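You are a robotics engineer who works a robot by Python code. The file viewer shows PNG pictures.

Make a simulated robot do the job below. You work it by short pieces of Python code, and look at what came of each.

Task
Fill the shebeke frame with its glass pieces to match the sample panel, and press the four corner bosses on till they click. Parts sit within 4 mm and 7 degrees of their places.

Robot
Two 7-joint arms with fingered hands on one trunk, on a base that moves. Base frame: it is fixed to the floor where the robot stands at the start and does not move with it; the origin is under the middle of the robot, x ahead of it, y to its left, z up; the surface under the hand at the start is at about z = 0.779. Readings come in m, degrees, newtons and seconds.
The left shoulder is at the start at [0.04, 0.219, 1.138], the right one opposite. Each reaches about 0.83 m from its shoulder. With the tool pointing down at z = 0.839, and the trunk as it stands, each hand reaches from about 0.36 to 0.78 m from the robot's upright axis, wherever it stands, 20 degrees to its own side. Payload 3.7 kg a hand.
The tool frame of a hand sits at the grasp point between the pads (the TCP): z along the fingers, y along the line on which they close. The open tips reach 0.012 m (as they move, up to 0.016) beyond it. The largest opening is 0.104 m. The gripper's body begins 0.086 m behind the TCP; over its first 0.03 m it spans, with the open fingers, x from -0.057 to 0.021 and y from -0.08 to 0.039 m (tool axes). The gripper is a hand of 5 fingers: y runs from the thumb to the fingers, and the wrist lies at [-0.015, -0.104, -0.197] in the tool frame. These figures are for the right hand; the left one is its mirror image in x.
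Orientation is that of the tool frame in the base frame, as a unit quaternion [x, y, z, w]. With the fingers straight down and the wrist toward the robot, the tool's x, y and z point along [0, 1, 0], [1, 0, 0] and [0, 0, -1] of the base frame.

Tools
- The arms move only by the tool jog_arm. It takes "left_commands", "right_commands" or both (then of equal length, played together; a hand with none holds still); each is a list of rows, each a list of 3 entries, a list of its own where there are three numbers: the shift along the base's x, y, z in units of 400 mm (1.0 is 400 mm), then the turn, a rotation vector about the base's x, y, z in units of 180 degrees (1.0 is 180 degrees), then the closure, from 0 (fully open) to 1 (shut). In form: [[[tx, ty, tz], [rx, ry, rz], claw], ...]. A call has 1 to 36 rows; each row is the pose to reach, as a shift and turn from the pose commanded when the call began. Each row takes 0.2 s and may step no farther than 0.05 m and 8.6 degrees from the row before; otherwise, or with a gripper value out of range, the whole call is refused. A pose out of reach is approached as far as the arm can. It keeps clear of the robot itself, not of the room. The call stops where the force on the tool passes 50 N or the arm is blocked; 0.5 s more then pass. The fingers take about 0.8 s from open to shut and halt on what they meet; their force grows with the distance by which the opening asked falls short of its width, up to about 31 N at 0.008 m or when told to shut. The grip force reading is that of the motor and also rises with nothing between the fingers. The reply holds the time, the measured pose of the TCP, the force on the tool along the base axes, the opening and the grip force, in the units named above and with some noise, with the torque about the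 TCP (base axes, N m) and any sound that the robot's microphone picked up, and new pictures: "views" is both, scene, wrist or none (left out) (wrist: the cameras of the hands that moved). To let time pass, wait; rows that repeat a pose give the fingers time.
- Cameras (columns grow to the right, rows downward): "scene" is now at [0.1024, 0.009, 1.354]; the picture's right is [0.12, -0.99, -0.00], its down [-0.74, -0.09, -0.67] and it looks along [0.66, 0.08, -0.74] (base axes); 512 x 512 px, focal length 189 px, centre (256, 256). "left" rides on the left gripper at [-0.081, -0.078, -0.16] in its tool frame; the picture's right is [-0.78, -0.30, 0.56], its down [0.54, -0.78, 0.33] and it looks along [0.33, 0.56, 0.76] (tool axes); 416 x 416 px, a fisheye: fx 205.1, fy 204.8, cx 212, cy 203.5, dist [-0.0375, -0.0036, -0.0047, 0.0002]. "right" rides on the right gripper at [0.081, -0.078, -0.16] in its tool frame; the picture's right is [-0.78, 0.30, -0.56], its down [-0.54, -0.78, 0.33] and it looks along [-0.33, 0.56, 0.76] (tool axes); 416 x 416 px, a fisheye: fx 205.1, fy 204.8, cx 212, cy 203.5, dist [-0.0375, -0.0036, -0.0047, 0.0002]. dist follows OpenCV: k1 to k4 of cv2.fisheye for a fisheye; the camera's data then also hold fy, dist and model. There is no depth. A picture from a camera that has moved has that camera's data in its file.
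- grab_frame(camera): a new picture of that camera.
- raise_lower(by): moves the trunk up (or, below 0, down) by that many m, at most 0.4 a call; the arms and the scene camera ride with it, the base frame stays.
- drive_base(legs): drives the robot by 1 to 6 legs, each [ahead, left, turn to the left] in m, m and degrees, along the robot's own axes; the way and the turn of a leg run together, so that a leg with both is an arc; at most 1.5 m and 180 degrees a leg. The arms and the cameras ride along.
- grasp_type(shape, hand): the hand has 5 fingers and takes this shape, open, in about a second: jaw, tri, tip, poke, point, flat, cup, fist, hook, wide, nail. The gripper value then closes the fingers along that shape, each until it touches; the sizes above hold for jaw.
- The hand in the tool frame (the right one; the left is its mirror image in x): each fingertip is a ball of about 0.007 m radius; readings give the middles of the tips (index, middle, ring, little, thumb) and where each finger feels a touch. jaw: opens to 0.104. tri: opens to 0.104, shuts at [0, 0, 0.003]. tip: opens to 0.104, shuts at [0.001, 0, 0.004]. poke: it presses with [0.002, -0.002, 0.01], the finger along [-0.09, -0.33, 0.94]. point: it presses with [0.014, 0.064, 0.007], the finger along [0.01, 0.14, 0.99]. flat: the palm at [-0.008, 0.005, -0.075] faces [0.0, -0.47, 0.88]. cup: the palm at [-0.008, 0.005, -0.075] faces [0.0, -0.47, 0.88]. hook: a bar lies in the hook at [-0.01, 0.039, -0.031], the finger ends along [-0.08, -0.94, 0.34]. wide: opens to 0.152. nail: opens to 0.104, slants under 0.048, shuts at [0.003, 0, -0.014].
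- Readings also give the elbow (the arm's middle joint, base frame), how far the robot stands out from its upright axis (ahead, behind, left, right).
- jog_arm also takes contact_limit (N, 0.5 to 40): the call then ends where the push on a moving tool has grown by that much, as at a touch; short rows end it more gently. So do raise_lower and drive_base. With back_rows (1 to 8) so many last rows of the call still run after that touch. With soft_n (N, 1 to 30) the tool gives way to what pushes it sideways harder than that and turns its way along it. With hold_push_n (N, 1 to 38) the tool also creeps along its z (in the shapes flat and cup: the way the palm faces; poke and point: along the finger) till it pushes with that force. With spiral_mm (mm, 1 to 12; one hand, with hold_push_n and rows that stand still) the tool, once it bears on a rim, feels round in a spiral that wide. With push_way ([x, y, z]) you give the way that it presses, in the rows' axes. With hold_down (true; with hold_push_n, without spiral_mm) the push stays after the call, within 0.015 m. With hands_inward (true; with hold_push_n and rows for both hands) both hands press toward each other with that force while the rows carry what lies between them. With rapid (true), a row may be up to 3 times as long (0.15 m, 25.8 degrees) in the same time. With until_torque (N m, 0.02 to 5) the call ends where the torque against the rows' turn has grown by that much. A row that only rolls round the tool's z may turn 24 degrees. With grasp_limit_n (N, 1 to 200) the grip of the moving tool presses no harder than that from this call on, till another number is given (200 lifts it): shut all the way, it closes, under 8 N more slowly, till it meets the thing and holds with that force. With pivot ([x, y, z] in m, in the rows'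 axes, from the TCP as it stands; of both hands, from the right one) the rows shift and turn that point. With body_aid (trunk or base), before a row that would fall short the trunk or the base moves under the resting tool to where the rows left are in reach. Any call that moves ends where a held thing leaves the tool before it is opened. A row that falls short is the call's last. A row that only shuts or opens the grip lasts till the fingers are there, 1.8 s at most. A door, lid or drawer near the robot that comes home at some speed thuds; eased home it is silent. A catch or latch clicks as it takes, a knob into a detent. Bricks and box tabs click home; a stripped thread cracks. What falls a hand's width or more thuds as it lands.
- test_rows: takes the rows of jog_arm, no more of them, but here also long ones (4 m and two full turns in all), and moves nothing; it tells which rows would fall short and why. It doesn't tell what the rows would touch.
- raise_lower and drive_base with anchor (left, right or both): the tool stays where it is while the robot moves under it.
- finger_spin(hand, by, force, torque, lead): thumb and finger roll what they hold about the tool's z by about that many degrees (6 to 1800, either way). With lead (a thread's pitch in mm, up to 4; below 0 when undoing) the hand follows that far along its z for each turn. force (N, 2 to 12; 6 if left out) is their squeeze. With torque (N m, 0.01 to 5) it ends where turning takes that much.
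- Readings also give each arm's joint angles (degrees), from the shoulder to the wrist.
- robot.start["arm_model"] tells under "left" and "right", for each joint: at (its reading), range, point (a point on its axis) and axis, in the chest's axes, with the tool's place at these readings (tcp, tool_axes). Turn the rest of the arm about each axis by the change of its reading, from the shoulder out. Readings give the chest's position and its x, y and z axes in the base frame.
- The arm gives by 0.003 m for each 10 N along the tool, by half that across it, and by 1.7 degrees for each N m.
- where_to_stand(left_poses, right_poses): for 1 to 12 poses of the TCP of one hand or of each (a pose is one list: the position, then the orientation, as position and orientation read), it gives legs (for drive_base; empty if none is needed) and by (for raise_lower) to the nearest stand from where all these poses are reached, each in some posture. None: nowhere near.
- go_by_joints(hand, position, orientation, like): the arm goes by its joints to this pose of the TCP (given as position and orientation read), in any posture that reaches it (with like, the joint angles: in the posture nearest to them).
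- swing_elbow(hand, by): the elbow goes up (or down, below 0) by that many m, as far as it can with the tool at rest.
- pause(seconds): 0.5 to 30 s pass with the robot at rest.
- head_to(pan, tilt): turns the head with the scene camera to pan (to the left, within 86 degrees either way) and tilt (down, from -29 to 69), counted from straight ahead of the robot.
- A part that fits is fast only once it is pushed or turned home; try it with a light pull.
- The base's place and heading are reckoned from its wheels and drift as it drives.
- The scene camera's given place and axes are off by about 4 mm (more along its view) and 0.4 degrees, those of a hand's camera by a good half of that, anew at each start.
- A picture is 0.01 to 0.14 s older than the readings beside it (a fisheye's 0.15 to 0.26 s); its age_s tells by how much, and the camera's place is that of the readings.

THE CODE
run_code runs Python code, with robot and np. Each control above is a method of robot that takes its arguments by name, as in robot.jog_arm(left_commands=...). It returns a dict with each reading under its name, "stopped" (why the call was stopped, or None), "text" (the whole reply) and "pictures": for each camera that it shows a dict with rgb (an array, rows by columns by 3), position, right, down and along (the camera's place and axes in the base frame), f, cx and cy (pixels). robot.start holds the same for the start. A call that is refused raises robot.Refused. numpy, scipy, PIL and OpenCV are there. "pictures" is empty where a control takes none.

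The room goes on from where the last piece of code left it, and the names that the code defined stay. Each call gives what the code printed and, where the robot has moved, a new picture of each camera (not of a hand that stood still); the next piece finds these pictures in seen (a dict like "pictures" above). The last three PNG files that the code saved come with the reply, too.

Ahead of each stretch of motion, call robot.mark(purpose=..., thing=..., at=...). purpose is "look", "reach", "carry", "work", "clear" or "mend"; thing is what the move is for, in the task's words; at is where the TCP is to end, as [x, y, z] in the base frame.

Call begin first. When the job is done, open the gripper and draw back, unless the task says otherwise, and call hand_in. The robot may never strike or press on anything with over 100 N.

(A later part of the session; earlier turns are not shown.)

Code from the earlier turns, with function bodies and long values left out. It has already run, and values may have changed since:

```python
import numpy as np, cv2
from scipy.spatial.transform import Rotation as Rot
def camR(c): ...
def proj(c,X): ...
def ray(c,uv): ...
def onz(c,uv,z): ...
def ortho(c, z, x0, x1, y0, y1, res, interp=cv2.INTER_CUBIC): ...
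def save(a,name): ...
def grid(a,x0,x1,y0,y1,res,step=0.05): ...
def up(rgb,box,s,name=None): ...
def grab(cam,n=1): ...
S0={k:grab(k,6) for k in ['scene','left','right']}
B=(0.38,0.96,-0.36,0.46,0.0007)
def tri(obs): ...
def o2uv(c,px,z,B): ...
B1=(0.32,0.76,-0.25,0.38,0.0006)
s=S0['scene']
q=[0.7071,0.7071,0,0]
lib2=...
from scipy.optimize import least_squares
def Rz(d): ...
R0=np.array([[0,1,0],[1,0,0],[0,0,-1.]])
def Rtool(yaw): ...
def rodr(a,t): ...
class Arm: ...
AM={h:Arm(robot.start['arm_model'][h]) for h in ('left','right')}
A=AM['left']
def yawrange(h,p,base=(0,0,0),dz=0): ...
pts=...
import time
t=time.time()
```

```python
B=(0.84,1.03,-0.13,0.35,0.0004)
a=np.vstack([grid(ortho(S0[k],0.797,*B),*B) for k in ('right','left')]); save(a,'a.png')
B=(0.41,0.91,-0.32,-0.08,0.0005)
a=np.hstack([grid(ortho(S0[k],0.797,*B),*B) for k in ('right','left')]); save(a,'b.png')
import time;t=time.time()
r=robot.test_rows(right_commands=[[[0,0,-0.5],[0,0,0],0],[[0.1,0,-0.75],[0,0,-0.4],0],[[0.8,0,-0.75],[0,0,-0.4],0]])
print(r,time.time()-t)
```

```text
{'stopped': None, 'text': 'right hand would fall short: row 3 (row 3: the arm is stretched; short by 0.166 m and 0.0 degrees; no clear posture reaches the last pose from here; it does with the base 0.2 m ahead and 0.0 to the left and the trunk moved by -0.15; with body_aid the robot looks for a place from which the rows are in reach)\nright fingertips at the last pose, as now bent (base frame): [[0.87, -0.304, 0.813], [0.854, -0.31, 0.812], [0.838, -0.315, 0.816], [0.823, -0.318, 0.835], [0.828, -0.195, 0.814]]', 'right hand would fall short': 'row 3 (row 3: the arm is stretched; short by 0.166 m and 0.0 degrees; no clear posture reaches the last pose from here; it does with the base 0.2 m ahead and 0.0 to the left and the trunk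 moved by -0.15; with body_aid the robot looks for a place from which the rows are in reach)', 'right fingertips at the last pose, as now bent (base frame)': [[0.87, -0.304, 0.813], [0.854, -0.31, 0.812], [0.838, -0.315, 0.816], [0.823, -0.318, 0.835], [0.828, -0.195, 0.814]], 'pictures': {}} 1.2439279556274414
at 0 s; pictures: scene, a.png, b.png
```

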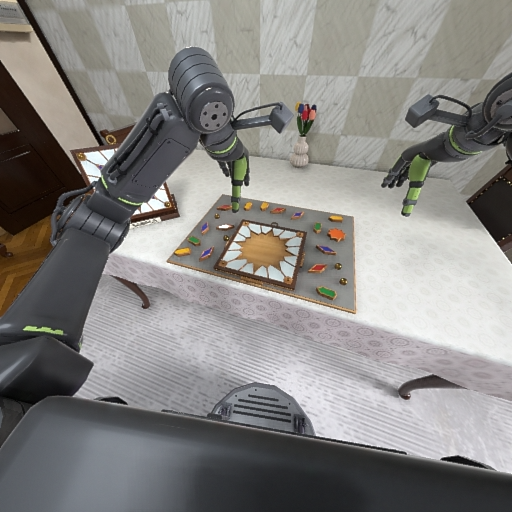

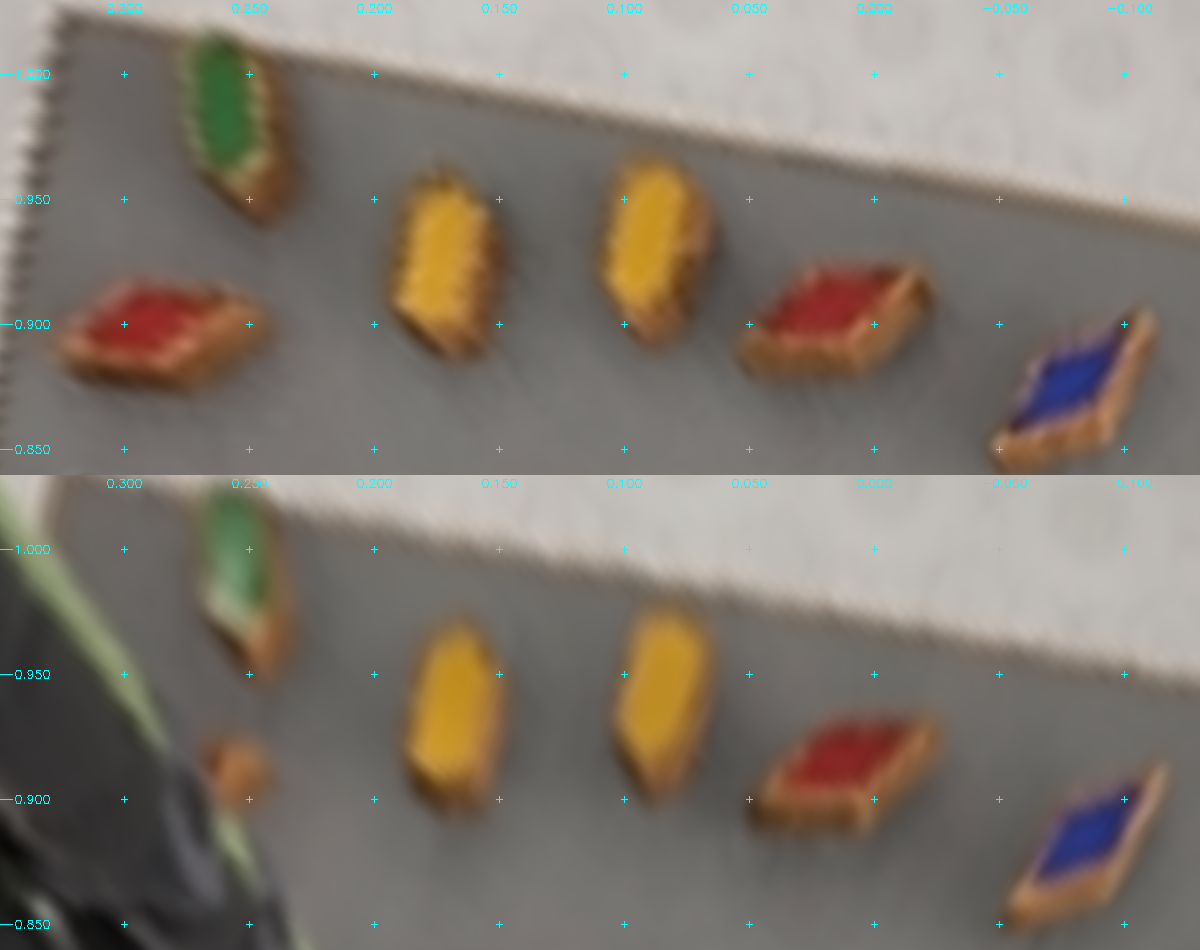

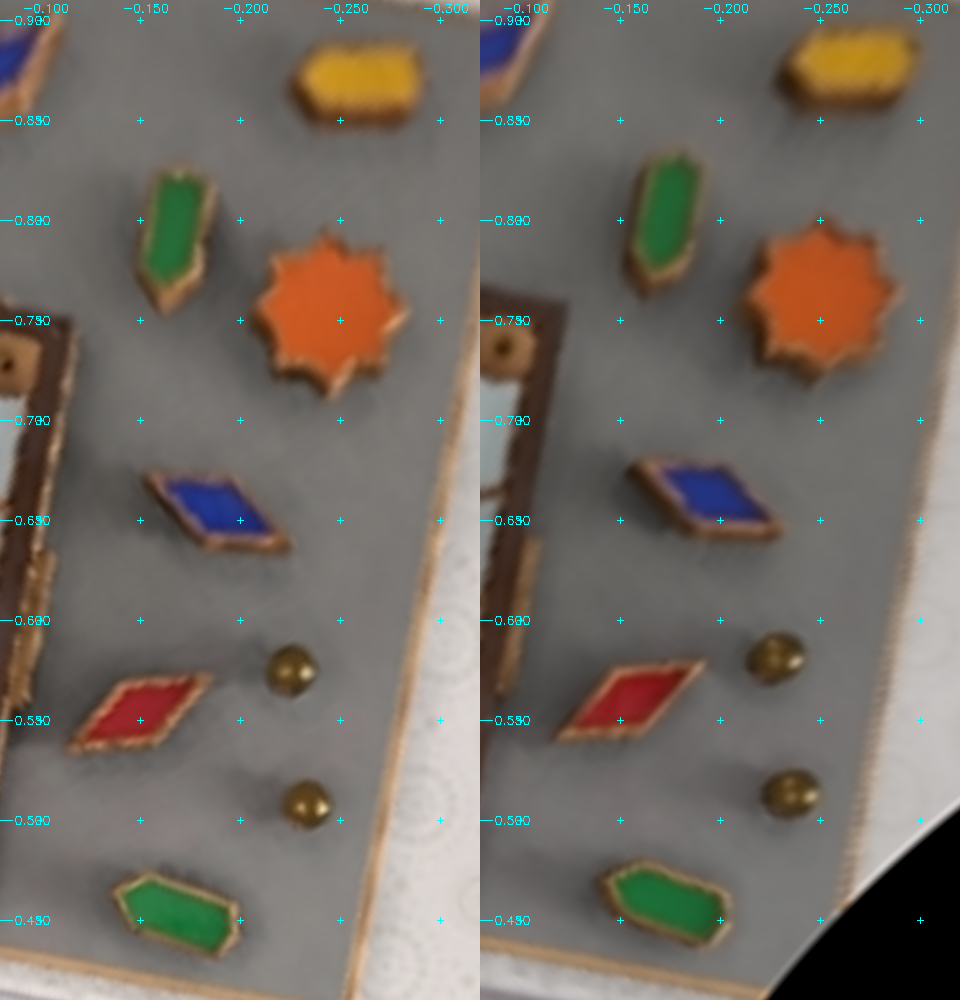

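```python
for i in range(4):
    c=grab('left'); print(c['position'],c['right'],c['along'],c['age_s'])
print(robot.start['left_position'],robot.start['left_orientation'])
for h in ('left','right'):
    A=AM[h]
    # distance between axes
    def dist(i,j):
        n=np.cross(A.a[i],A.a[j]); return abs((A.p[i]-A.p[j])@n)/np.linalg.norm(n)
    print(h,[round(dist(i,i+1),4) for i in range(6)], round(dist(4,6),4), round(dist(0,2),4))
    print(A.R.T@(A.p[5]-A.tcp),A.R.T@A.a[6],A.R.T@(A.p[6]-A.tcp))
    q=A.q0.copy()
    for e in (2,10,20,30,50,100,144):
        q[3]=e; x,R,P,Ax=A.fk(q,True); print(e,round(np.linalg.norm(P[5]-P[1]),3),end='; ')
    print()
```

```text
[0.4304 0.0249 1.2688] [-0.2964 -0.7762 -0.5565] [ 0.5558  0.3337 -0.7614] 0.169
[0.4304 0.0249 1.2688] [-0.2964 -0.7762 -0.5565] [ 0.5558  0.3337 -0.7614] 0.169
[0.4304 0.0249 1.2688] [-0.2964 -0.7762 -0.5565] [ 0.5558  0.3337 -0.7614] 0.169
[0.4304 0.0249 1.2688] [-0.2964 -0.7762 -0.5565] [ 0.5558  0.3337 -0.7614] 0.169
[0.5057, 0.1047, 1.1105] [0.707, 0.707, 0.0, -0.001]
left [np.float64(0.0), np.float64(0.0001), np.float64(0.0201), np.float64(0.0201), np.float64(0.0), np.float64(0.0001)] 0.0 0.0001
[ 0.01499132 -0.10443704 -0.19722396] [ 1.86000139e-06 -6.01795148e-01 -7.98660515e-01] [ 0.01494073 -0.07130783 -0.153294  ]
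2 0.61; 10 0.611; 20 0.608; 30 0.599; 50 0.57; 100 0.423; 144 0.228; 
right [np.float64(0.0), np.float64(0.0), np.float64(0.02), np.float64(0.02), np.float64(0.0), np.float64(0.0)] 0.0 0.0
[-0.01503539 -0.10441985 -0.19726035] [3.54908268e-05 6.01826270e-01 7.98634704e-01] [-0.01503341 -0.07137315 -0.15334415]
2 0.611; 10 0.611; 20 0.608; 30 0.6; 50 0.57; 100 0.423; 144 0.228;
at 0 s; pictures: none, as the robot has not moved
```

```python
lib3=r'''
from scipy.spatial.transform import Slerp
def Rt(yaw,tilt=0.0):
    # tilt about the tool's y (pinch) axis
    return Rtool(yaw)@Rot.from_euler('y',tilt,degrees=True).as_matrix()
def yaw_of(R): return np.degrees(np.arctan2(R[1,1],R[0,1]))
def wrap(a,p=360.): return (a+p/2)%p-p/2
def bez(Pts,n=400):
    Pts=np.array(Pts,float); t=np.linspace(0,1,n)[:,None]; Q=[np.repeat(p[None],n,0) for p in Pts]
    while len(Q)>1: Q=[(1-t)*a+t*b for a,b in zip(Q[:-1],Q[1:])]
    return Q[0]
def sstep(x): x=np.clip(x,0,1); return x*x*(3-2*x)
def path(p0,R0_,c0,p1,R1,c1,up0=0.,up1=0.,rw=(0,1),cw=(0,1),via=None):
    p0=np.array(p0,float);p1=np.array(p1,float);Z=np.array([0,0,1.])
    pts=[p0]+([p0+Z*up0*.7,p0+Z*up0] if up0 else [])+(list(via) if via is not None else [])+([p1+Z*up1,p1+Z*up1*.7] if up1 else [])+[p1]
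    Pp=bez(pts); s=np.r_[0,np.cumsum(np.linalg.norm(np.diff(Pp,axis=0),axis=1))]; L=s[-1]
    u=s/L if L>1e-6 else np.linspace(0,1,len(s))
    def lin(x,w):
        x=np.clip((x-w[0])/(w[1]-w[0]),0,1); return 0.5*x+0.5*sstep(x) if tuple(w)!=(0,1) else x
    fr=lin(u,rw); fc=lin(u,cw)
    # yaw about base z, rest as a small turn
    dy=wrap(yaw_of(R1)-yaw_of(R0_)); rest=Rot.from_matrix((Rz(dy)@R0_).T@R1).as_rotvec()
    Rs=Rot.from_rotvec(np.outer(fr*np.radians(dy),Z))*Rot.from_matrix(R0_)*Rot.from_rotvec(np.outer(fr,rest))
    return dict(P=Pp,R=Rs,c=c0+(c1-c0)*fc)
def cost(pa,v,w):
    dp=np.linalg.norm(np.diff(pa['P'],axis=0),axis=1)/v; dr=np.degrees((pa['R'][1:]*pa['R'][:-1].inv()).magnitude())/w
    return np.r_[0,np.cumsum(np.maximum(np.maximum(dp,dr),1e-6))]
def nrows(pa,v=0.042,w=7.5): return int(np.ceil(cost(pa,v,w)[-1]+2.0))
def sample(pa,n,v=0.042,w=7.5,ramp=2.0):
    C=cost(pa,v,w); k=np.arange(n)+.5; sp=np.minimum(1,np.minimum(k,n-k)/ramp); f=np.cumsum(sp)/sp.sum()
    idx=np.interp(f*C[-1],C,np.arange(len(C))); out=[]
    for i in idx:
        a=min(int(i),len(C)-2); t=i-a
        R=(Rot.from_rotvec((pa['R'][a+1]*pa['R'][a].inv()).as_rotvec()*t)*pa['R'][a]).as_matrix()
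        out.append(((1-t)*pa['P'][a]+t*pa['P'][a+1],R,(1-t)*pa['c'][a]+t*pa['c'][a+1]))
    return out
def torows(poses,p0,R0_):
    return [[[float(x) for x in (p-p0)/0.4],[float(x) for x in Rot.from_matrix(R@R0_.T).as_rotvec()/np.pi],float(np.clip(c,0,1))] for p,R,c in poses]
'''
open('lib3.py','w').write(lib3); exec(lib3)
LAST={k:v for k,v in robot.start.items() if k not in('pictures','arm_model')}
CLAW={'left':0.,'right':0.}
LOG=[]
def upd(r):
    global LAST
    LAST={**LAST,**{k:v for k,v in r.items() if k!='pictures'}}; LOG.append({k:v for k,v in r.items() if k!='pictures'}); return r
def pose(h): return np.array(LAST[h+'_position']),Rot.from_quat(LAST[h+'_orientation']).as_matrix()
def show(r,hs=('left','right')):
    print('t',r.get('time'),'stopped',r.get('stopped'),{k:v for k,v in r.items() if 'sound' in k or 'heard' in k})
    for h in hs:
        if h+'_position' in r:
            R=Rot.from_quat(r[h+'_orientation']).as_matrix()
            print(' ',h,r[h+'_position'],'yaw %.1f'%yaw_of(R),'z',np.round(R[:,2],3),'F',r[h+'_ft_force'],'open',r[h+'_opening'],'grip',r[h+'_gripper_force'],'q',r[h+'_joint angles'])
pl=path(*pose('left'),0,(0.575,0.368,0.87),Rt(20),0.52,up1=0.05)
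pr=path(*pose('right'),0,(0.456,-0.169,0.85),Rt(-20),0.52,up1=0.05)
n=max(nrows(pl),nrows(pr)); print(n)
rl=torows(sample(pl,n),*pose('left')); rr=torows(sample(pr,n),*pose('right'))
print(robot.test_rows(left_commands=rl,right_commands=rr)['text'])
a=grab('left')['rgb'];b=grab('left')['rgb'];print(np.abs(a-b).mean())
```

```text
11
every row is in reach
left fingertips at the last pose, as now bent (base frame): [[0.632, 0.383, 0.867], [0.627, 0.399, 0.866], [0.622, 0.415, 0.869], [0.614, 0.429, 0.888], [0.52, 0.348, 0.867]]
right fingertips at the last pose, as now bent (base frame): [[0.51, -0.182, 0.847], [0.506, -0.199, 0.846], [0.5, -0.215, 0.85], [0.493, -0.228, 0.869], [0.398, -0.148, 0.847]]
3.124447
at 0 s; pictures: scene
```

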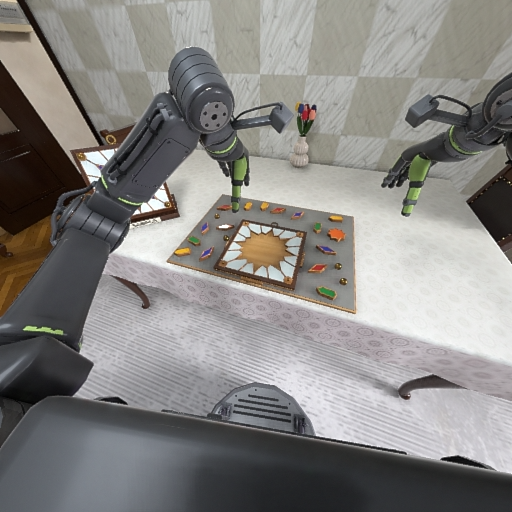

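```python
robot.mark(purpose='reach',thing='green glass piece (right hand) and yellow glass piece (left hand)',at=[0.456,-0.169,0.85])
r=upd(robot.grasp_type(shape='tip',hand='right')); print(r['text'])
r=upd(robot.grasp_type(shape='tip',hand='left')); show(r); print(r['left_fingertips'])
pl=path(*pose('left'),0,(0.575,0.368,0.86),Rt(20),0.52,up1=0.05)
pr=path(*pose('right'),0,(0.456,-0.169,0.85),Rt(-20),0.52,up1=0.05)
n=max(nrows(pl),nrows(pr))
rl=torows(sample(pl,n),*pose('left')); rr=torows(sample(pr,n),*pose('right'))
r=upd(robot.jog_arm(left_commands=rl,right_commands=rr)); CLAW={'left':.52,'right':.52}
print(r['text'])
S1={k:grab(k,8) for k in ['scene','left','right']}
for k in S1: print(k,S1[k]['position'],S1[k]['along'])
```

```text
time: 0.9
left_position: [0.5058, 0.1047, 1.1102]
left_orientation: [0.707, 0.707, 0.001, -0.002]
left_ft_force: [-0.3, -0.3, 0.2]
left_ft_torque: [0.0, 0.02, 0.0]
left_opening: 0.1035
left_gripper_force: 0.1
left_shape: jaw
left_fingertips: [[-0.006, 0.0581, 0.0028], [0.0107, 0.0579, 0.0037], [0.0279, 0.06, -0.0002], [0.043, 0.0571, -0.0185], [-0.0006, -0.0584, 0.0017]]
left_joint angles: [84.4, 25.7, -50.3, 104.0, 54.8, -112.7, 57.3]
left_elbow: [0.3285, 0.3435, 1.122]
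right_position: [0.5289, -0.2518, 1.1185]
right_orientation: [0.707, 0.707, 0.0, -0.002]
right_ft_force: [-0.1, -0.5, 0.3]
right_ft_torque: [-0.02, 0.01, -0.02]
right_opening: 0.0982
right_gripper_force: 0.1
right_shape: tip
right_fingertips: [[0.0, 0.0584, 0.0019], [-0.0093, -0.0043, -0.0431], [-0.0249, -0.0068, -0.0524], [-0.0373, -0.0092, -0.0551], [0.0, -0.0594, 0.0017]]
right_joint angles: [82.9, 45.9, -45.9, 100.9, -117.5, 103.3, -139.9]
right_elbow: [0.2704, -0.4379, 1.122]
trunk travel left (down, up): [-0.375, 0.096]
robot x, y, heading: [-0.0012, 0.0022, 0.0]
stands out: [0.595, 0.359, 0.416, 0.517]
chest position: [0.0032, 0.0005, 1.1451]
chest axes: [[1.0, 0.0, -0.0025], [0.0, 1.0, 0.0007], [0.0025, -0.0007, 1.0]]
head pan, tilt: [7.1, 48.0]
t 1.8 stopped None {}
  left [0.5057, 0.1047, 1.1103] yaw 0.0 z [-0.001  0.004 -1.   ] F [0.3, -1.2, 0.0] open 0.0986 grip 0.1 q [84.5, 25.7, -50.3, 104.0, 54.8, -112.7, 57.4]
  right [0.529, -0.2519, 1.1184] yaw 0.0 z [-0.004  0.001 -1.   ] F [-0.8, 0.2, 0.0] open 0.0984 grip 0.0 q [82.9, 45.9, -45.9, 100.9, -117.5, 103.3, -139.9]
[[-0.0005, 0.0582, 0.0024], [0.0087, -0.0041, -0.0422], [0.0251, -0.0071, -0.053], [0.0372, -0.0094, -0.0552], [-0.0006, -0.0584, 0.0017]]
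time: 5.1
left_position: [0.5764, 0.3707, 0.8596]
left_orientation: [0.572, 0.82, -0.003, 0.003]
left_ft_force: [-0.3, 0.3, 0.0]
left_ft_torque: [-0.05, -0.02, 0.0]
left_opening: 0.0483
left_gripper_force: 0.1
left_shape: tip
left_fingertips: [[-0.0003, 0.0312, 0.0039], [0.0092, -0.0033, -0.0473], [0.025, -0.0063, -0.0548], [0.0359, -0.0078, -0.0607], [-0.0001, -0.0331, 0.0036]]
left_joint angles: [60.6, 57.5, -64.8, 90.5, 44.9, -66.7, 56.3]
left_elbow: [0.2064, 0.4777, 1.0521]
right_position: [0.4546, -0.1684, 0.8493]
right_orientation: [0.819, 0.574, 0.0, 0.001]
right_ft_force: [0.3, -0.3, -0.1]
right_ft_torque: [0.0, -0.03, -0.01]
right_opening: 0.0485
right_gripper_force: 0.0
right_shape: tip
right_fingertips: [[-0.0004, 0.0319, 0.0038], [-0.0092, -0.0044, -0.0475], [-0.025, -0.0071, -0.0543], [-0.0367, -0.0077, -0.0619], [0.0004, -0.0328, 0.0025]]
right_joint angles: [56.4, 42.9, -71.5, 121.9, -151.0, 98.1, -92.1]
right_elbow: [0.2478, -0.424, 1.0084]
left joints allow a turn about the tool's z of: [100.0, -110.0]
right joints allow a turn about the tool's z of: [280.0, -60.0]
trunk travel left (down, up): [-0.375, 0.096]
robot x, y, heading: [-0.0012, 0.0022, 0.0]
stands out: [0.629, 0.359, 0.55, 0.491]
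chest position: [0.0015, 0.0004, 1.146]
chest axes: [[1.0, 0.0, -0.002], [0.0, 1.0, -0.0007], [0.002, 0.0007, 1.0]]
head pan, tilt: [7.1, 48.0]
scene [0.1016 0.0108 1.3548] [ 0.6626  0.0822 -0.7445]
left [0.5311 0.269  1.0174] [ 0.4092  0.5011 -0.7625]
right [ 0.4082 -0.0672  1.0091] [ 0.4097 -0.5043 -0.7601]
at 5 s; pictures: scene, right, left
```

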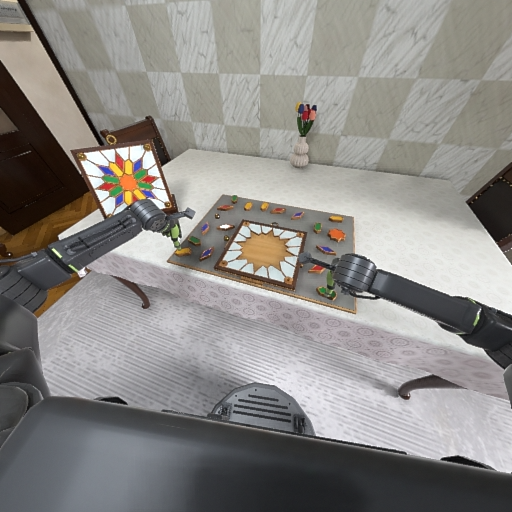

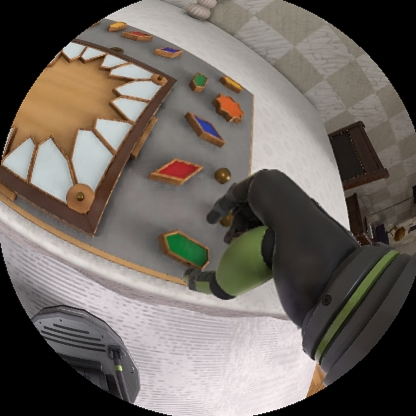

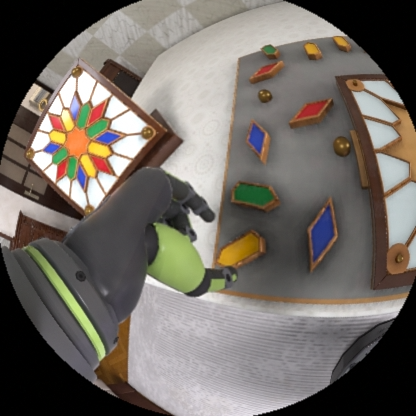

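```python
def view(c,target,fov,size,upv=(0,0,1)):
    o=np.array(c['position']); a=np.array(target)-o; a/=np.linalg.norm(a); r_=np.cross(a,upv); r_/=np.linalg.norm(r_); d=np.cross(a,r_)
    f=size/2/np.tan(np.radians(fov/2)); u,v=np.meshgrid(np.arange(size)-size/2+.5,np.arange(size)-size/2+.5)
    X=o+a+u[...,None]/f*r_+v[...,None]/f*d; uv=proj(c,X).astype(np.float32)
    return cv2.remap(c['rgb'].astype(np.float32),uv[...,0],uv[...,1],cv2.INTER_CUBIC)
c=S1['left']; a=view(c,c['position']+ray(c,np.array([80,140.])),56,800)
c=S1['scene']; b=view(c,c['position']+ray(c,np.array([127,182.])),26,800)
save(np.hstack([a,b]),'a.png')
up(S1['right']['rgb'],(0,40,270,310),4,'b.png')
up(S1['left']['rgb'],(160,30,416,310),4,'c.png')
```

```text
at 5 s; pictures: a.png, b.png, c.png
```

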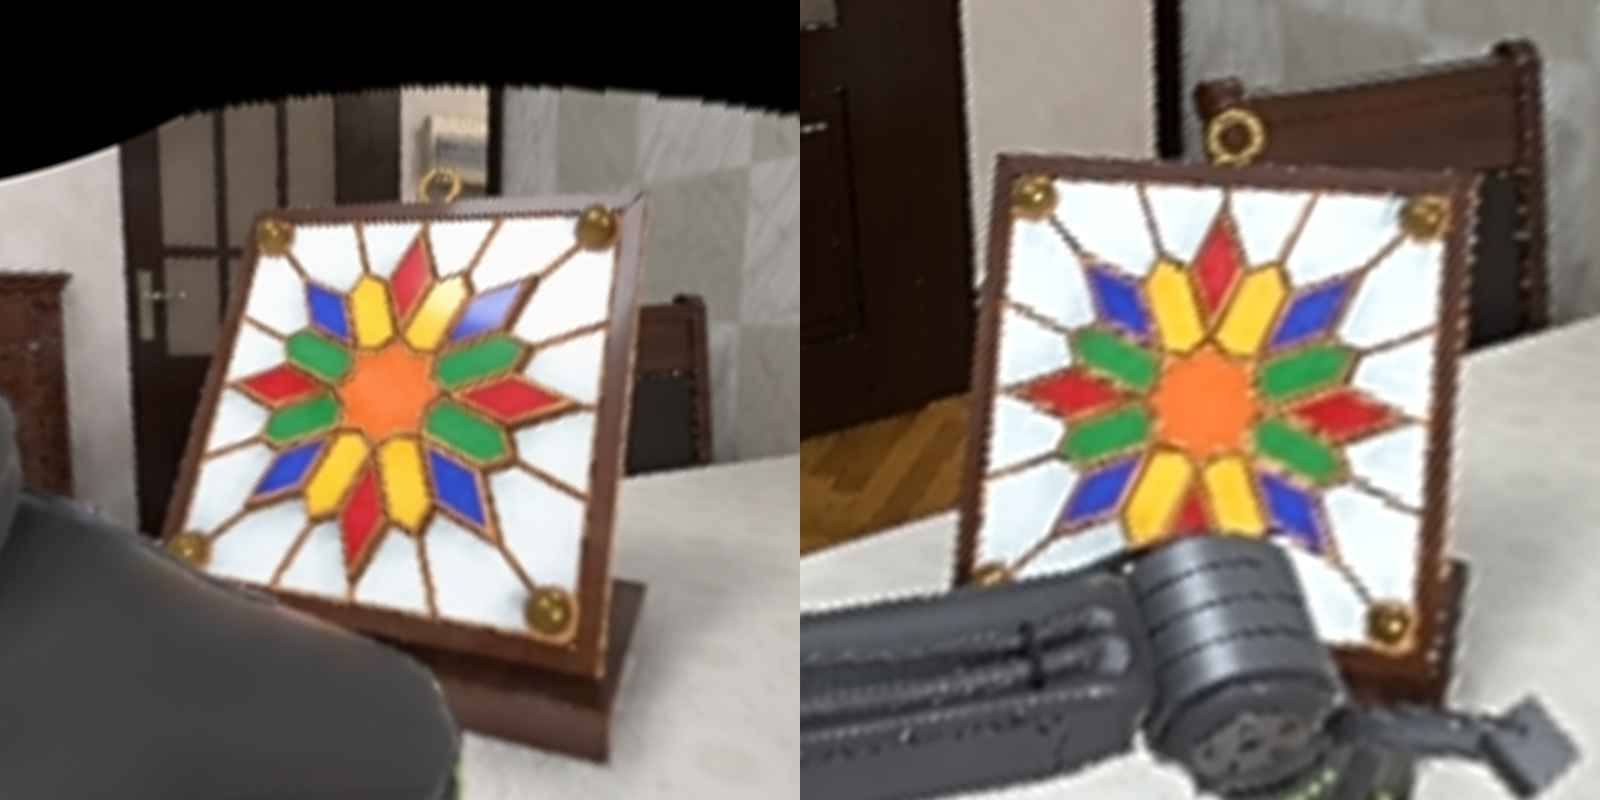

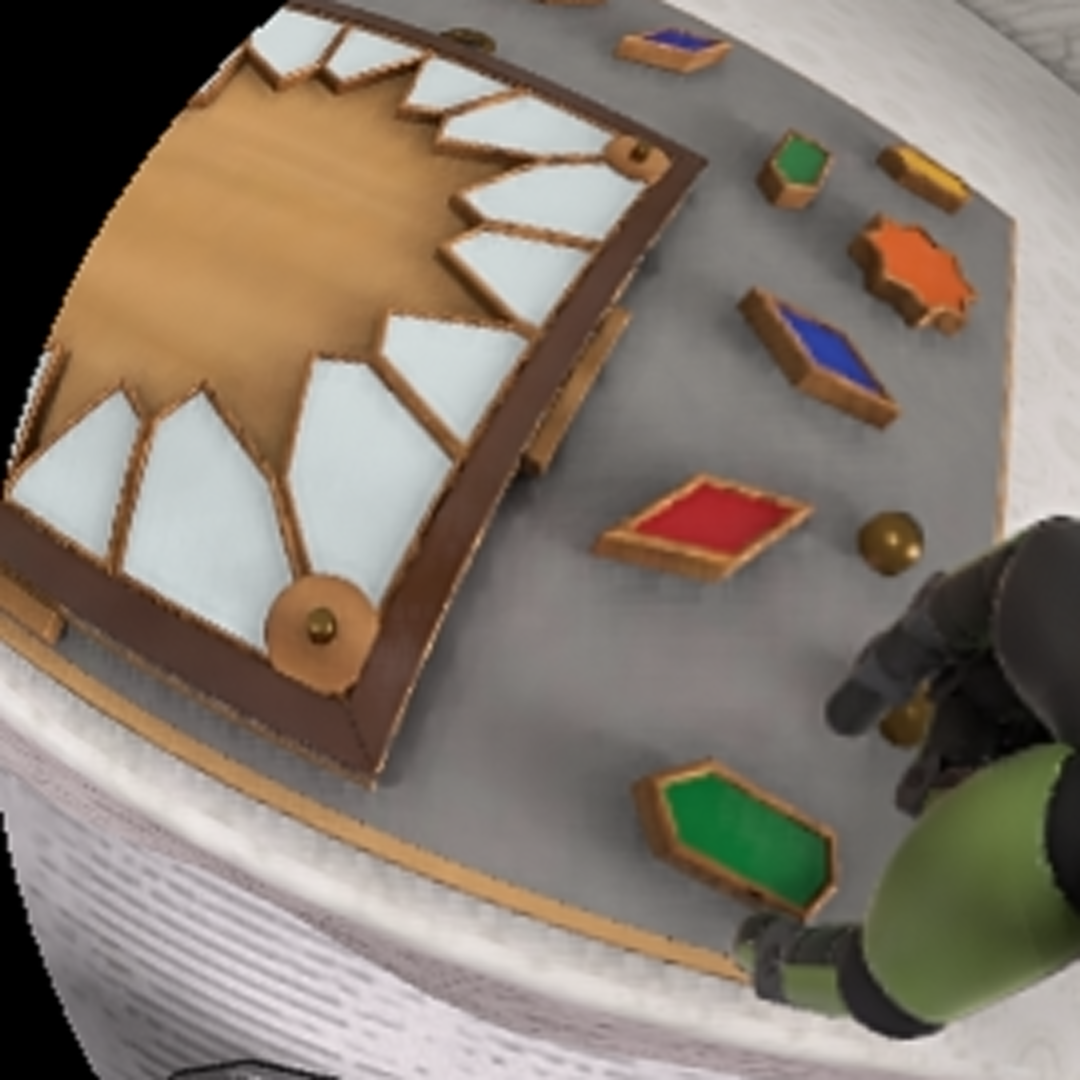

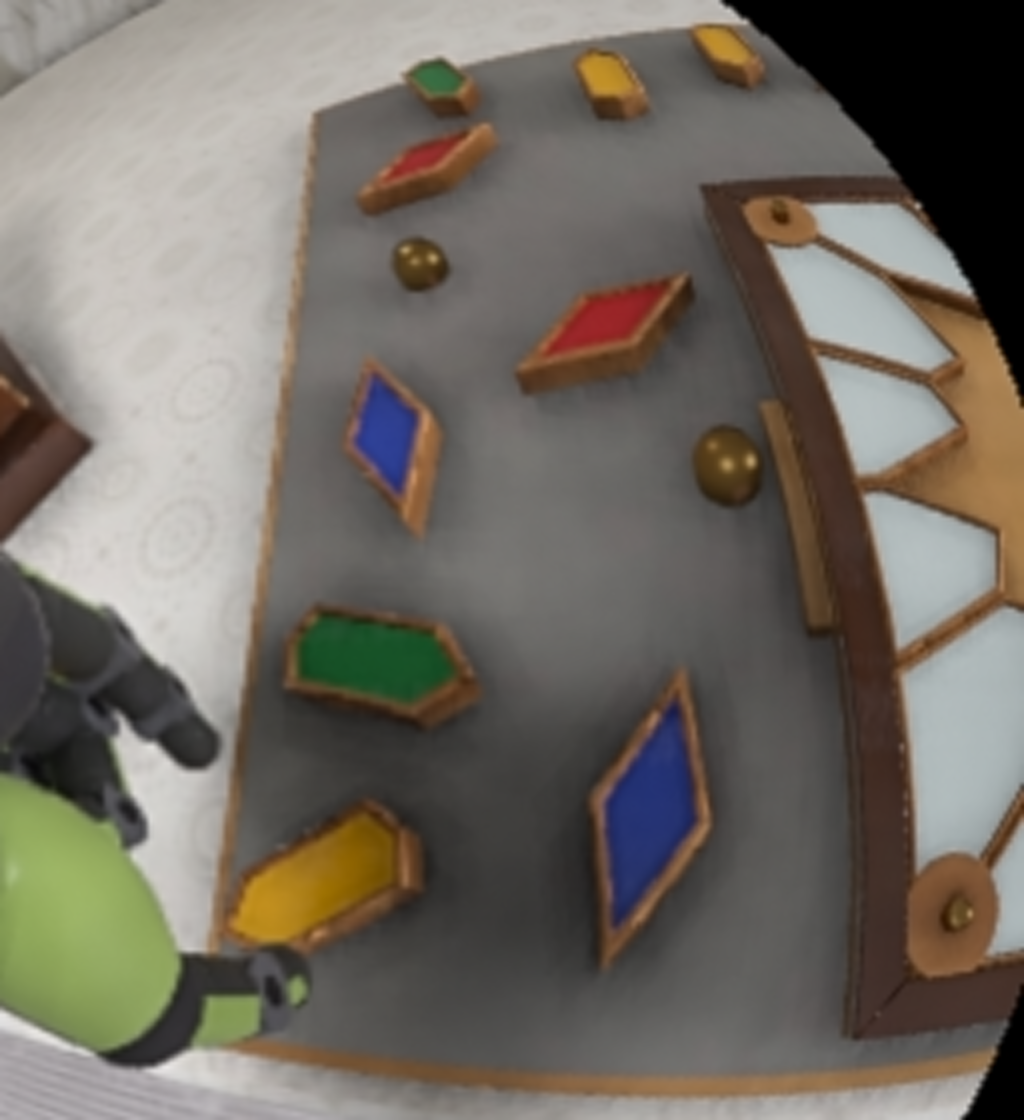

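```python
def camtool(c,h,st):
    p=np.array(st[h+'_position']);R=Rot.from_quat(st[h+'_orientation']).as_matrix()
    return np.round(R.T@(c['position']-p),4),np.round(camR(c)@R,3)
for h in ('left','right'):
    print(h,camtool(S0[h],h,robot.start)); print(h,camtool(S1[h],h,LAST))
B=(0.43,0.66,-0.11,0.12,0.0003)
a=np.hstack([grid(ortho(S1['right'],0.81,*B),*B),grid(ortho(S0['right'],0.81,*B),*B)]); save(a,'a.png')
B=(0.49,0.82,0.10,0.26,0.0004)
a=np.hstack([grid(ortho(S1['left'],0.81,*B),*B),grid(ortho(S0['left'],0.81,*B),*B)]); save(a,'b.png')
B=(0.42,0.61,-0.26,-0.10,0.0002)
a=np.hstack([grid(ortho(S1['right'],0.8,*B),*B),grid(ortho(S0['right'],0.8,*B),*B)]); save(a,'c.png')
```

```text
left (array([-0.0796, -0.0755, -0.1583]), array([[-0.777, -0.296,  0.556],
       [ 0.535, -0.776,  0.334],
       [ 0.333,  0.557,  0.761]]))
left (array([-0.0811, -0.0779, -0.157 ]), array([[-0.775, -0.294,  0.559],
       [ 0.535, -0.776,  0.334],
       [ 0.335,  0.558,  0.759]]))
right (array([ 0.0811, -0.0789, -0.1602]), array([[-0.775,  0.296, -0.558],
       [-0.536, -0.776,  0.333],
       [-0.335,  0.558,  0.76 ]]))
right (array([ 0.0791, -0.0779, -0.16  ]), array([[-0.776,  0.296, -0.556],
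       [-0.535, -0.777,  0.333],
       [-0.333,  0.556,  0.761]]))
at 5 s; pictures: a.png, b.png, c.png
```

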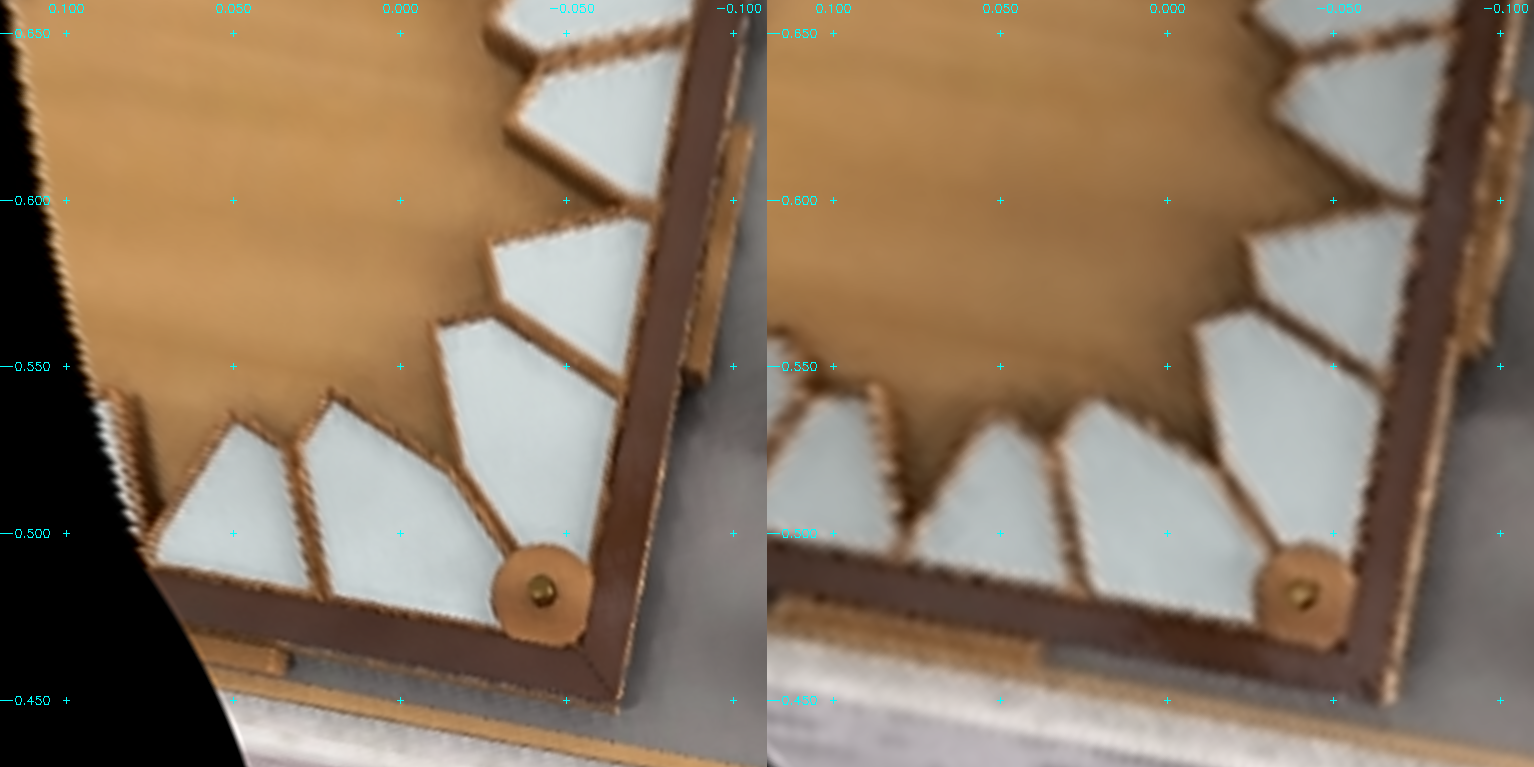

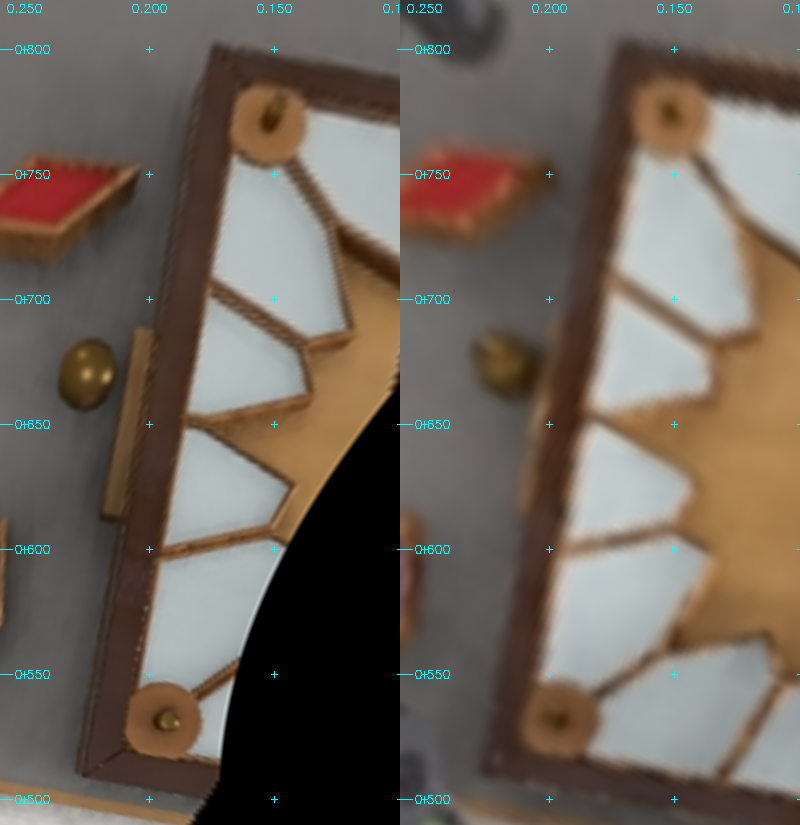

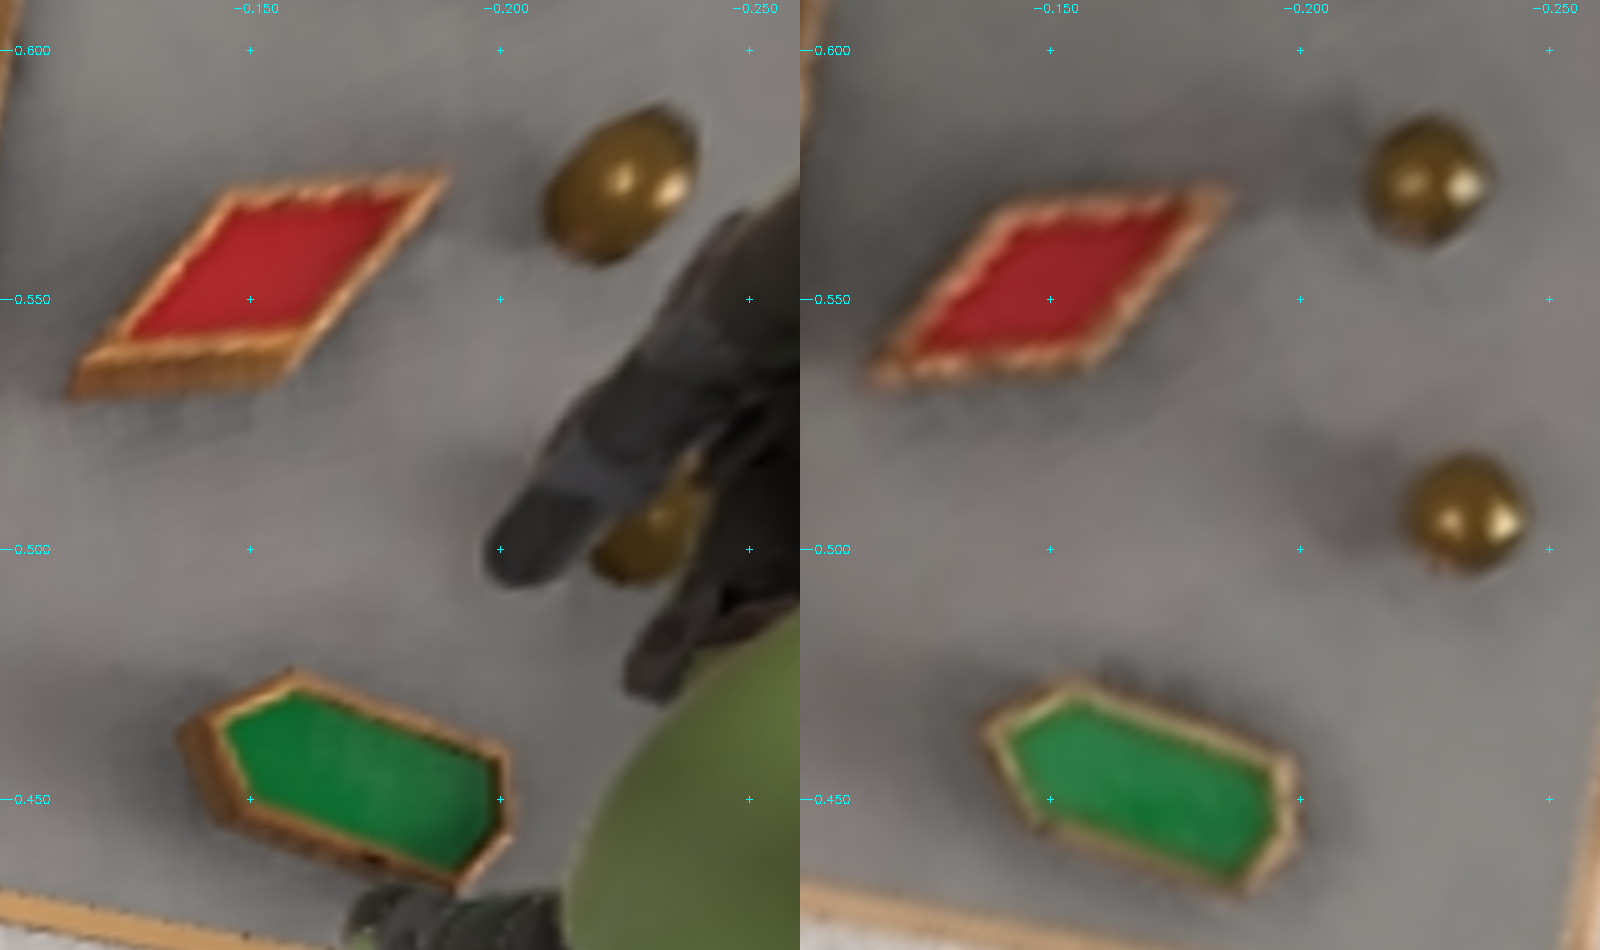

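```python
lib4=r'''
from scipy.ndimage import map_coordinates, gaussian_filter
def ev(d): return np.array([np.cos(np.radians(d)),np.sin(np.radians(d))])
def poly_from_lines(L):
    # L: list of (outward normal angle, offset), in order -> vertices; edge i runs V[i]..V[i+1]
    V=[]
    for i in range(len(L)):
        (a,d),(b,e)=L[i-1],L[i]; V.append(np.linalg.solve(np.array([ev(a),ev(b)]),[d,e]))
    return np.array(V)
def frame_polys(g):
    d1,d2,w3,H=g['f_d1'],g['f_d2'],g['f_w'],g['f_H']
    A=[(247.5,-d1),(0,H),(112.5,-w3),(157.5,-d2)]
    B=[(-67.5,-w3),(0,H),(135,-w3),(157.5,-d1),(247.5,-d2)]
    out=[]
    for k in range(4):
        for m in (1,-1):
            for L in (A,B): out.append([(m*a+90*k,d) for a,d in L])
    return out
def piece_lines(kind,g,grow=0.):
    if kind=='hex':   # +x = sharp (outer) tip; origin = middle of the parallel sides
        w,t,b=g['h_w']+grow,g['h_t']+grow,g['h_b']+grow
        return [(-90,w),(-45,t),(45,t),(90,w),(157.5,b),(202.5,b)]
    if kind=='rho':
        w=g['r_w']+grow; return [(-67.5,w),(67.5,w),(112.5,w),(247.5,w)]
    if kind=='star':  # tips along 45k
        w=g['s_w']+grow; L=[]
        for k in range(8): L+=[(45*k-45,w),(45*k+45,w)]
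        return L
FEAT={'white':(0,0,1.),'green':(-.5,1,-.5),'blue':(-.4,-.6,1.),'red':(.45,-1,.55),'orange':(.55,-1,.45),'yellow':(.1,.9,-1.)}
def feat(c,col):
    key='F_'+col
    if key not in c:
        rgb=c['rgb'].astype(np.float32)
        if col=='yellow': F=rgb@np.array([-.42,1,-.58],np.float32)
        else: F=rgb@np.array(FEAT[col],np.float32)
        c[key]=gaussian_filter(F,0.6)
    return c[key]
def T4(R,p): T=np.eye(4);T[:3,:3]=R;T[:3,3]=p;return T
def Tpose(x,y,z,th): return T4(Rz(th),[x,y,z])
def Tcam(c): return T4(camR(c).T,c['position'])
def withT(c,T): 
    d={k:c[k] for k in ('f','cx','cy','fy','dist','model','rgb') if k in c}; d.update(position=T[:3,3].copy(),right=T[:3,0].copy(),down=T[:3,1].copy(),along=T[:3,2].copy()); return d
def dT(v): return T4(Rot.from_rotvec(v[3:6]).as_matrix(),v[:3])
def app(T,X): return np.asarray(X)@T[:3,:3].T+T[:3,3]
def measure(c,Tc,To,polys,col,rng=2.5,rec=0.,trim=1.5,excl=None,minamp=None):
    # returns rows: poly, edge, ray in the camera frame (3), px per m, low flag, u, v, amplitude
    cc=withT(c,Tc); F=feat(c,col); oc=app(np.linalg.inv(To),Tc[:3,3]); out=[]; ts=np.arange(-rng-1.5,rng+1.51,0.25)
    c0=withT(c,np.eye(4)); Hh,Ww=F.shape
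    for ip,L in enumerate(polys):
        V=poly_from_lines(L)
        for ie,(a,d) in enumerate(L):
            p,q=V[ie],V[(ie+1)%len(L)]; n=ev(a); low=(n@oc[:2]-d)<0; z=-rec if low else 0.
            e3=app(To,np.array([[*p,z],[*q,z]]))
            if (((e3-Tc[:3,3])@Tc[:3,2])/np.linalg.norm(e3-Tc[:3,3],axis=1)).max()<0.3: continue
            uv=proj(cc,e3); ln=np.linalg.norm(uv[1]-uv[0])
            if ln<2*trim+1 or ln>400: continue
            s=np.arange(trim,ln-trim+1e-6,1.0); s=(s+(ln-trim-s[-1])/2)/ln
            X=p+(q-p)*s[:,None]
            if excl is not None: X=X[~excl(X)]
            if len(X)==0: continue
            X3=np.c_[X,np.full(len(X),z)]; u=proj(cc,app(To,X3)); tg=proj(cc,app(To,X3+np.r_[(q-p)/np.linalg.norm(q-p),0]*1e-4))-u
            tg/=np.linalg.norm(tg,axis=1,keepdims=True); nn=np.c_[-tg[:,1],tg[:,0]]
            k=np.sum((proj(cc,app(To,X3+np.r_[n,0]*1e-4))-u)*nn,1)/1e-4; nn*=np.sign(k)[:,None]; k=np.abs(k)
            ok=(u[:,0]>6)&(u[:,0]<Ww-7)&(u[:,1]>6)&(u[:,1]<Hh-7)
            if c.get('model')=='fisheye': ok&=np.hypot(u[:,0]-c['cx'],u[:,1]-c['cy'])<207
            u,nn,k=u[ok],nn[ok],k[ok]
            if len(u)==0: continue
            G=u[:,None]+nn[:,None]*ts[None,:,None]; pr=map_coordinates(F,[G[...,1],G[...,0]],order=1,mode='nearest')
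            g=pr[:,:-4]-pr[:,4:]; tm=ts[2:-2]; gi=np.where(np.abs(tm)<=rng,g,-1e9); j=gi.argmax(1)
            for i in range(len(u)):
                if abs(tm[j[i]])>rng-0.2: continue
                w=np.clip(g[i]-0.5*g[i,j[i]],0,None)*(np.abs(tm-tm[j[i]])<=1.5)
                if w.sum()<=0: continue
                t0=(w*tm).sum()/w.sum(); up_=u[i]+nn[i]*t0
                pin=up_-nn[i]*1.8; po=up_+nn[i]*1.5
                ci=c['rgb'][int(round(pin[1])),int(round(pin[0]))]; co=c['rgb'][int(np.clip(round(po[1]),0,Hh-1)),int(np.clip(round(po[0]),0,Ww-1))]
                if not colour_ok(col,ci,co): continue
                out.append([ip,ie,0,0,0,k[i],low,up_[0],up_[1],g[i,j[i]]])
    if not out: return np.zeros((0,10))
    out=np.array(out,float); out[:,2:5]=ray(c0,out[:,7:9]); out=out[out[:,9]>0.35*np.percentile(out[:,9],75)]
    return out
def colour_ok(col,ci,co):
    r,g,b=[float(x) for x in ci]; R,G,B=[float(x) for x in co]
    wood=R>G*1.03 and R>B*1.12
    if col=='white': return b>110 and b>0.85*r and wood
    if col=='green': return g>1.15*r and g>1.1*b and R>B*1.1 and R>0.85*G
    if col=='blue': return b>1.2*r and b>1.2*g and R>G*1.03
    if col=='red': return r>1.7*g and g<1.35*b+8 and wood
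    if col=='orange': return r>1.6*g and wood
    if col=='yellow': return g>0.6*r and b<0.55*g and wood
def resid(M,Tc,To,polys,rec=0.):
    T=np.linalg.inv(To)@Tc; d=M[:,2:5]@T[:3,:3].T; o=T[:3,3]; z=-rec*M[:,6]
    X=o[:2]+d[:,:2]*((z-o[2])/d[:,2])[:,None]
    mx=max(len(L) for L in polys); tab=np.zeros((len(polys),mx,2))
    for i,L in enumerate(polys): tab[i,:len(L)]=L
    e=tab[M[:,0].astype(int),M[:,1].astype(int)]; a=np.radians(e[:,0])
    return (X[:,0]*np.cos(a)+X[:,1]*np.sin(a)-e[:,1])*M[:,5]
def pegex(X): return np.hypot(np.abs(X[:,0])-0.1225,np.abs(X[:,1])-0.1225)<0.019
def draw(img,cc,To,polys,box,s,colr=(0,255,255),z=0.):
    for L in polys:
        V=poly_from_lines(L) if not isinstance(L,np.ndarray) else L
        Q=np.concatenate([np.linspace(V[i],V[(i+1)%len(V)],6) for i in range(len(V))])
        X=app(To,np.c_[Q,np.full(len(Q),z)]); 
        dd=X-cc['position']
        if ((dd@cc['along'])/np.linalg.norm(dd,axis=1)).min()<0.2: continue
        u=(proj(cc,X)-np.array(box[:2])+.5)*s-.5
        cv2.polylines(img,[np.round(u*16).astype(np.int32)],True,colr,1,cv2.LINE_AA,4)
def u8(a): return np.ascontiguousarray(np.clip(a,0,255).astype(np.uint8))
'''
open('lib4.py','w').write(lib4); exec(lib4)
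G=dict(f_d1=0.0515,f_d2=0.0765,f_w=0.002,f_H=0.133,h_w=0.0115,h_t=0.024,h_b=0.0235,r_w=0.013,s_w=0.0245)
def fitframe1(c,Tc,x0,G,free=(),rngs=(5,3,2,1.5)):
    x=np.array(list(x0[:2])+[x0[3]]+[G[k] for k in free]); g=dict(G); z=x0[2]
    for rg in rngs:
        M=measure(c,Tc,Tpose(x[0],x[1],z,x[2]),frame_polys(g),'white',rg,excl=pegex)
        def f(x):
            g.update({k:x[3+i] for i,k in enumerate(free)}); return resid(M,Tc,Tpose(x[0],x[1],z,x[2]),frame_polys(g))
        s=least_squares(f,x,loss='cauchy',f_scale=0.4,x_scale=[1e-3,1e-3,.5]+[1e-3]*len(free)); x=s.x; r=f(x)
    return x,np.median(np.abs(r)),len(r)
for nm,c in [('L0',S0['left']),('R0',S0['right']),('R1',S1['right']),('L1',S1['left']),('S0',S0['scene'])]:
    x0=(0.627,0.055,0.81,-10.3) if nm[0]!='S' else (0.637,0.046,0.81,-10.3)
    x,e,n=fitframe1(c,Tcam(c),x0,G,('f_d1','f_d2','f_w','f_H')); print(nm,np.round(x,4),round(e,3),n)
    if nm=='L0':
        g=dict(G,**dict(zip(('f_d1','f_d2','f_w','f_H'),x[3:]))); box=(210,130,370,300); im=u8(up(c['rgb'],box,6)); draw(im,c,Tpose(x[0],x[1],0.81,x[2]),frame_polys(g),box,6); save(im,'a.png')
    if nm=='R1':
        g=dict(G,**dict(zip(('f_d1','f_d2','f_w','f_H'),x[3:]))); box=(0,40,190,240); im=u8(up(c['rgb'],box,5)); draw(im,c,Tpose(x[0],x[1],0.81,x[2]),frame_polys(g),box,5); save(im,'b.png')
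```

```text
L0 [ 6.28800e-01  5.40000e-02 -1.06612e+01  5.02000e-02  7.19000e-02
  3.60000e-03  1.33400e-01] 0.123 881
R0 [ 6.23000e-01  5.53000e-02 -1.06919e+01  5.03000e-02  7.18000e-02
  3.70000e-03  1.32900e-01] 0.098 752
R1 [ 6.20400e-01  5.26000e-02 -1.05939e+01  5.00000e-02  7.13000e-02
  3.10000e-03  1.30900e-01] 0.132 811
L1 [ 6.28900e-01  5.64000e-02 -1.00369e+01  5.05000e-02  7.20000e-02
  3.00000e-03  1.31300e-01] 0.104 431
S0 [ 6.32900e-01  4.51000e-02 -1.07701e+01  5.09000e-02  7.36000e-02
  4.50000e-03  1.35200e-01] 0.077 306
at 5 s; pictures: a.png, b.png
```

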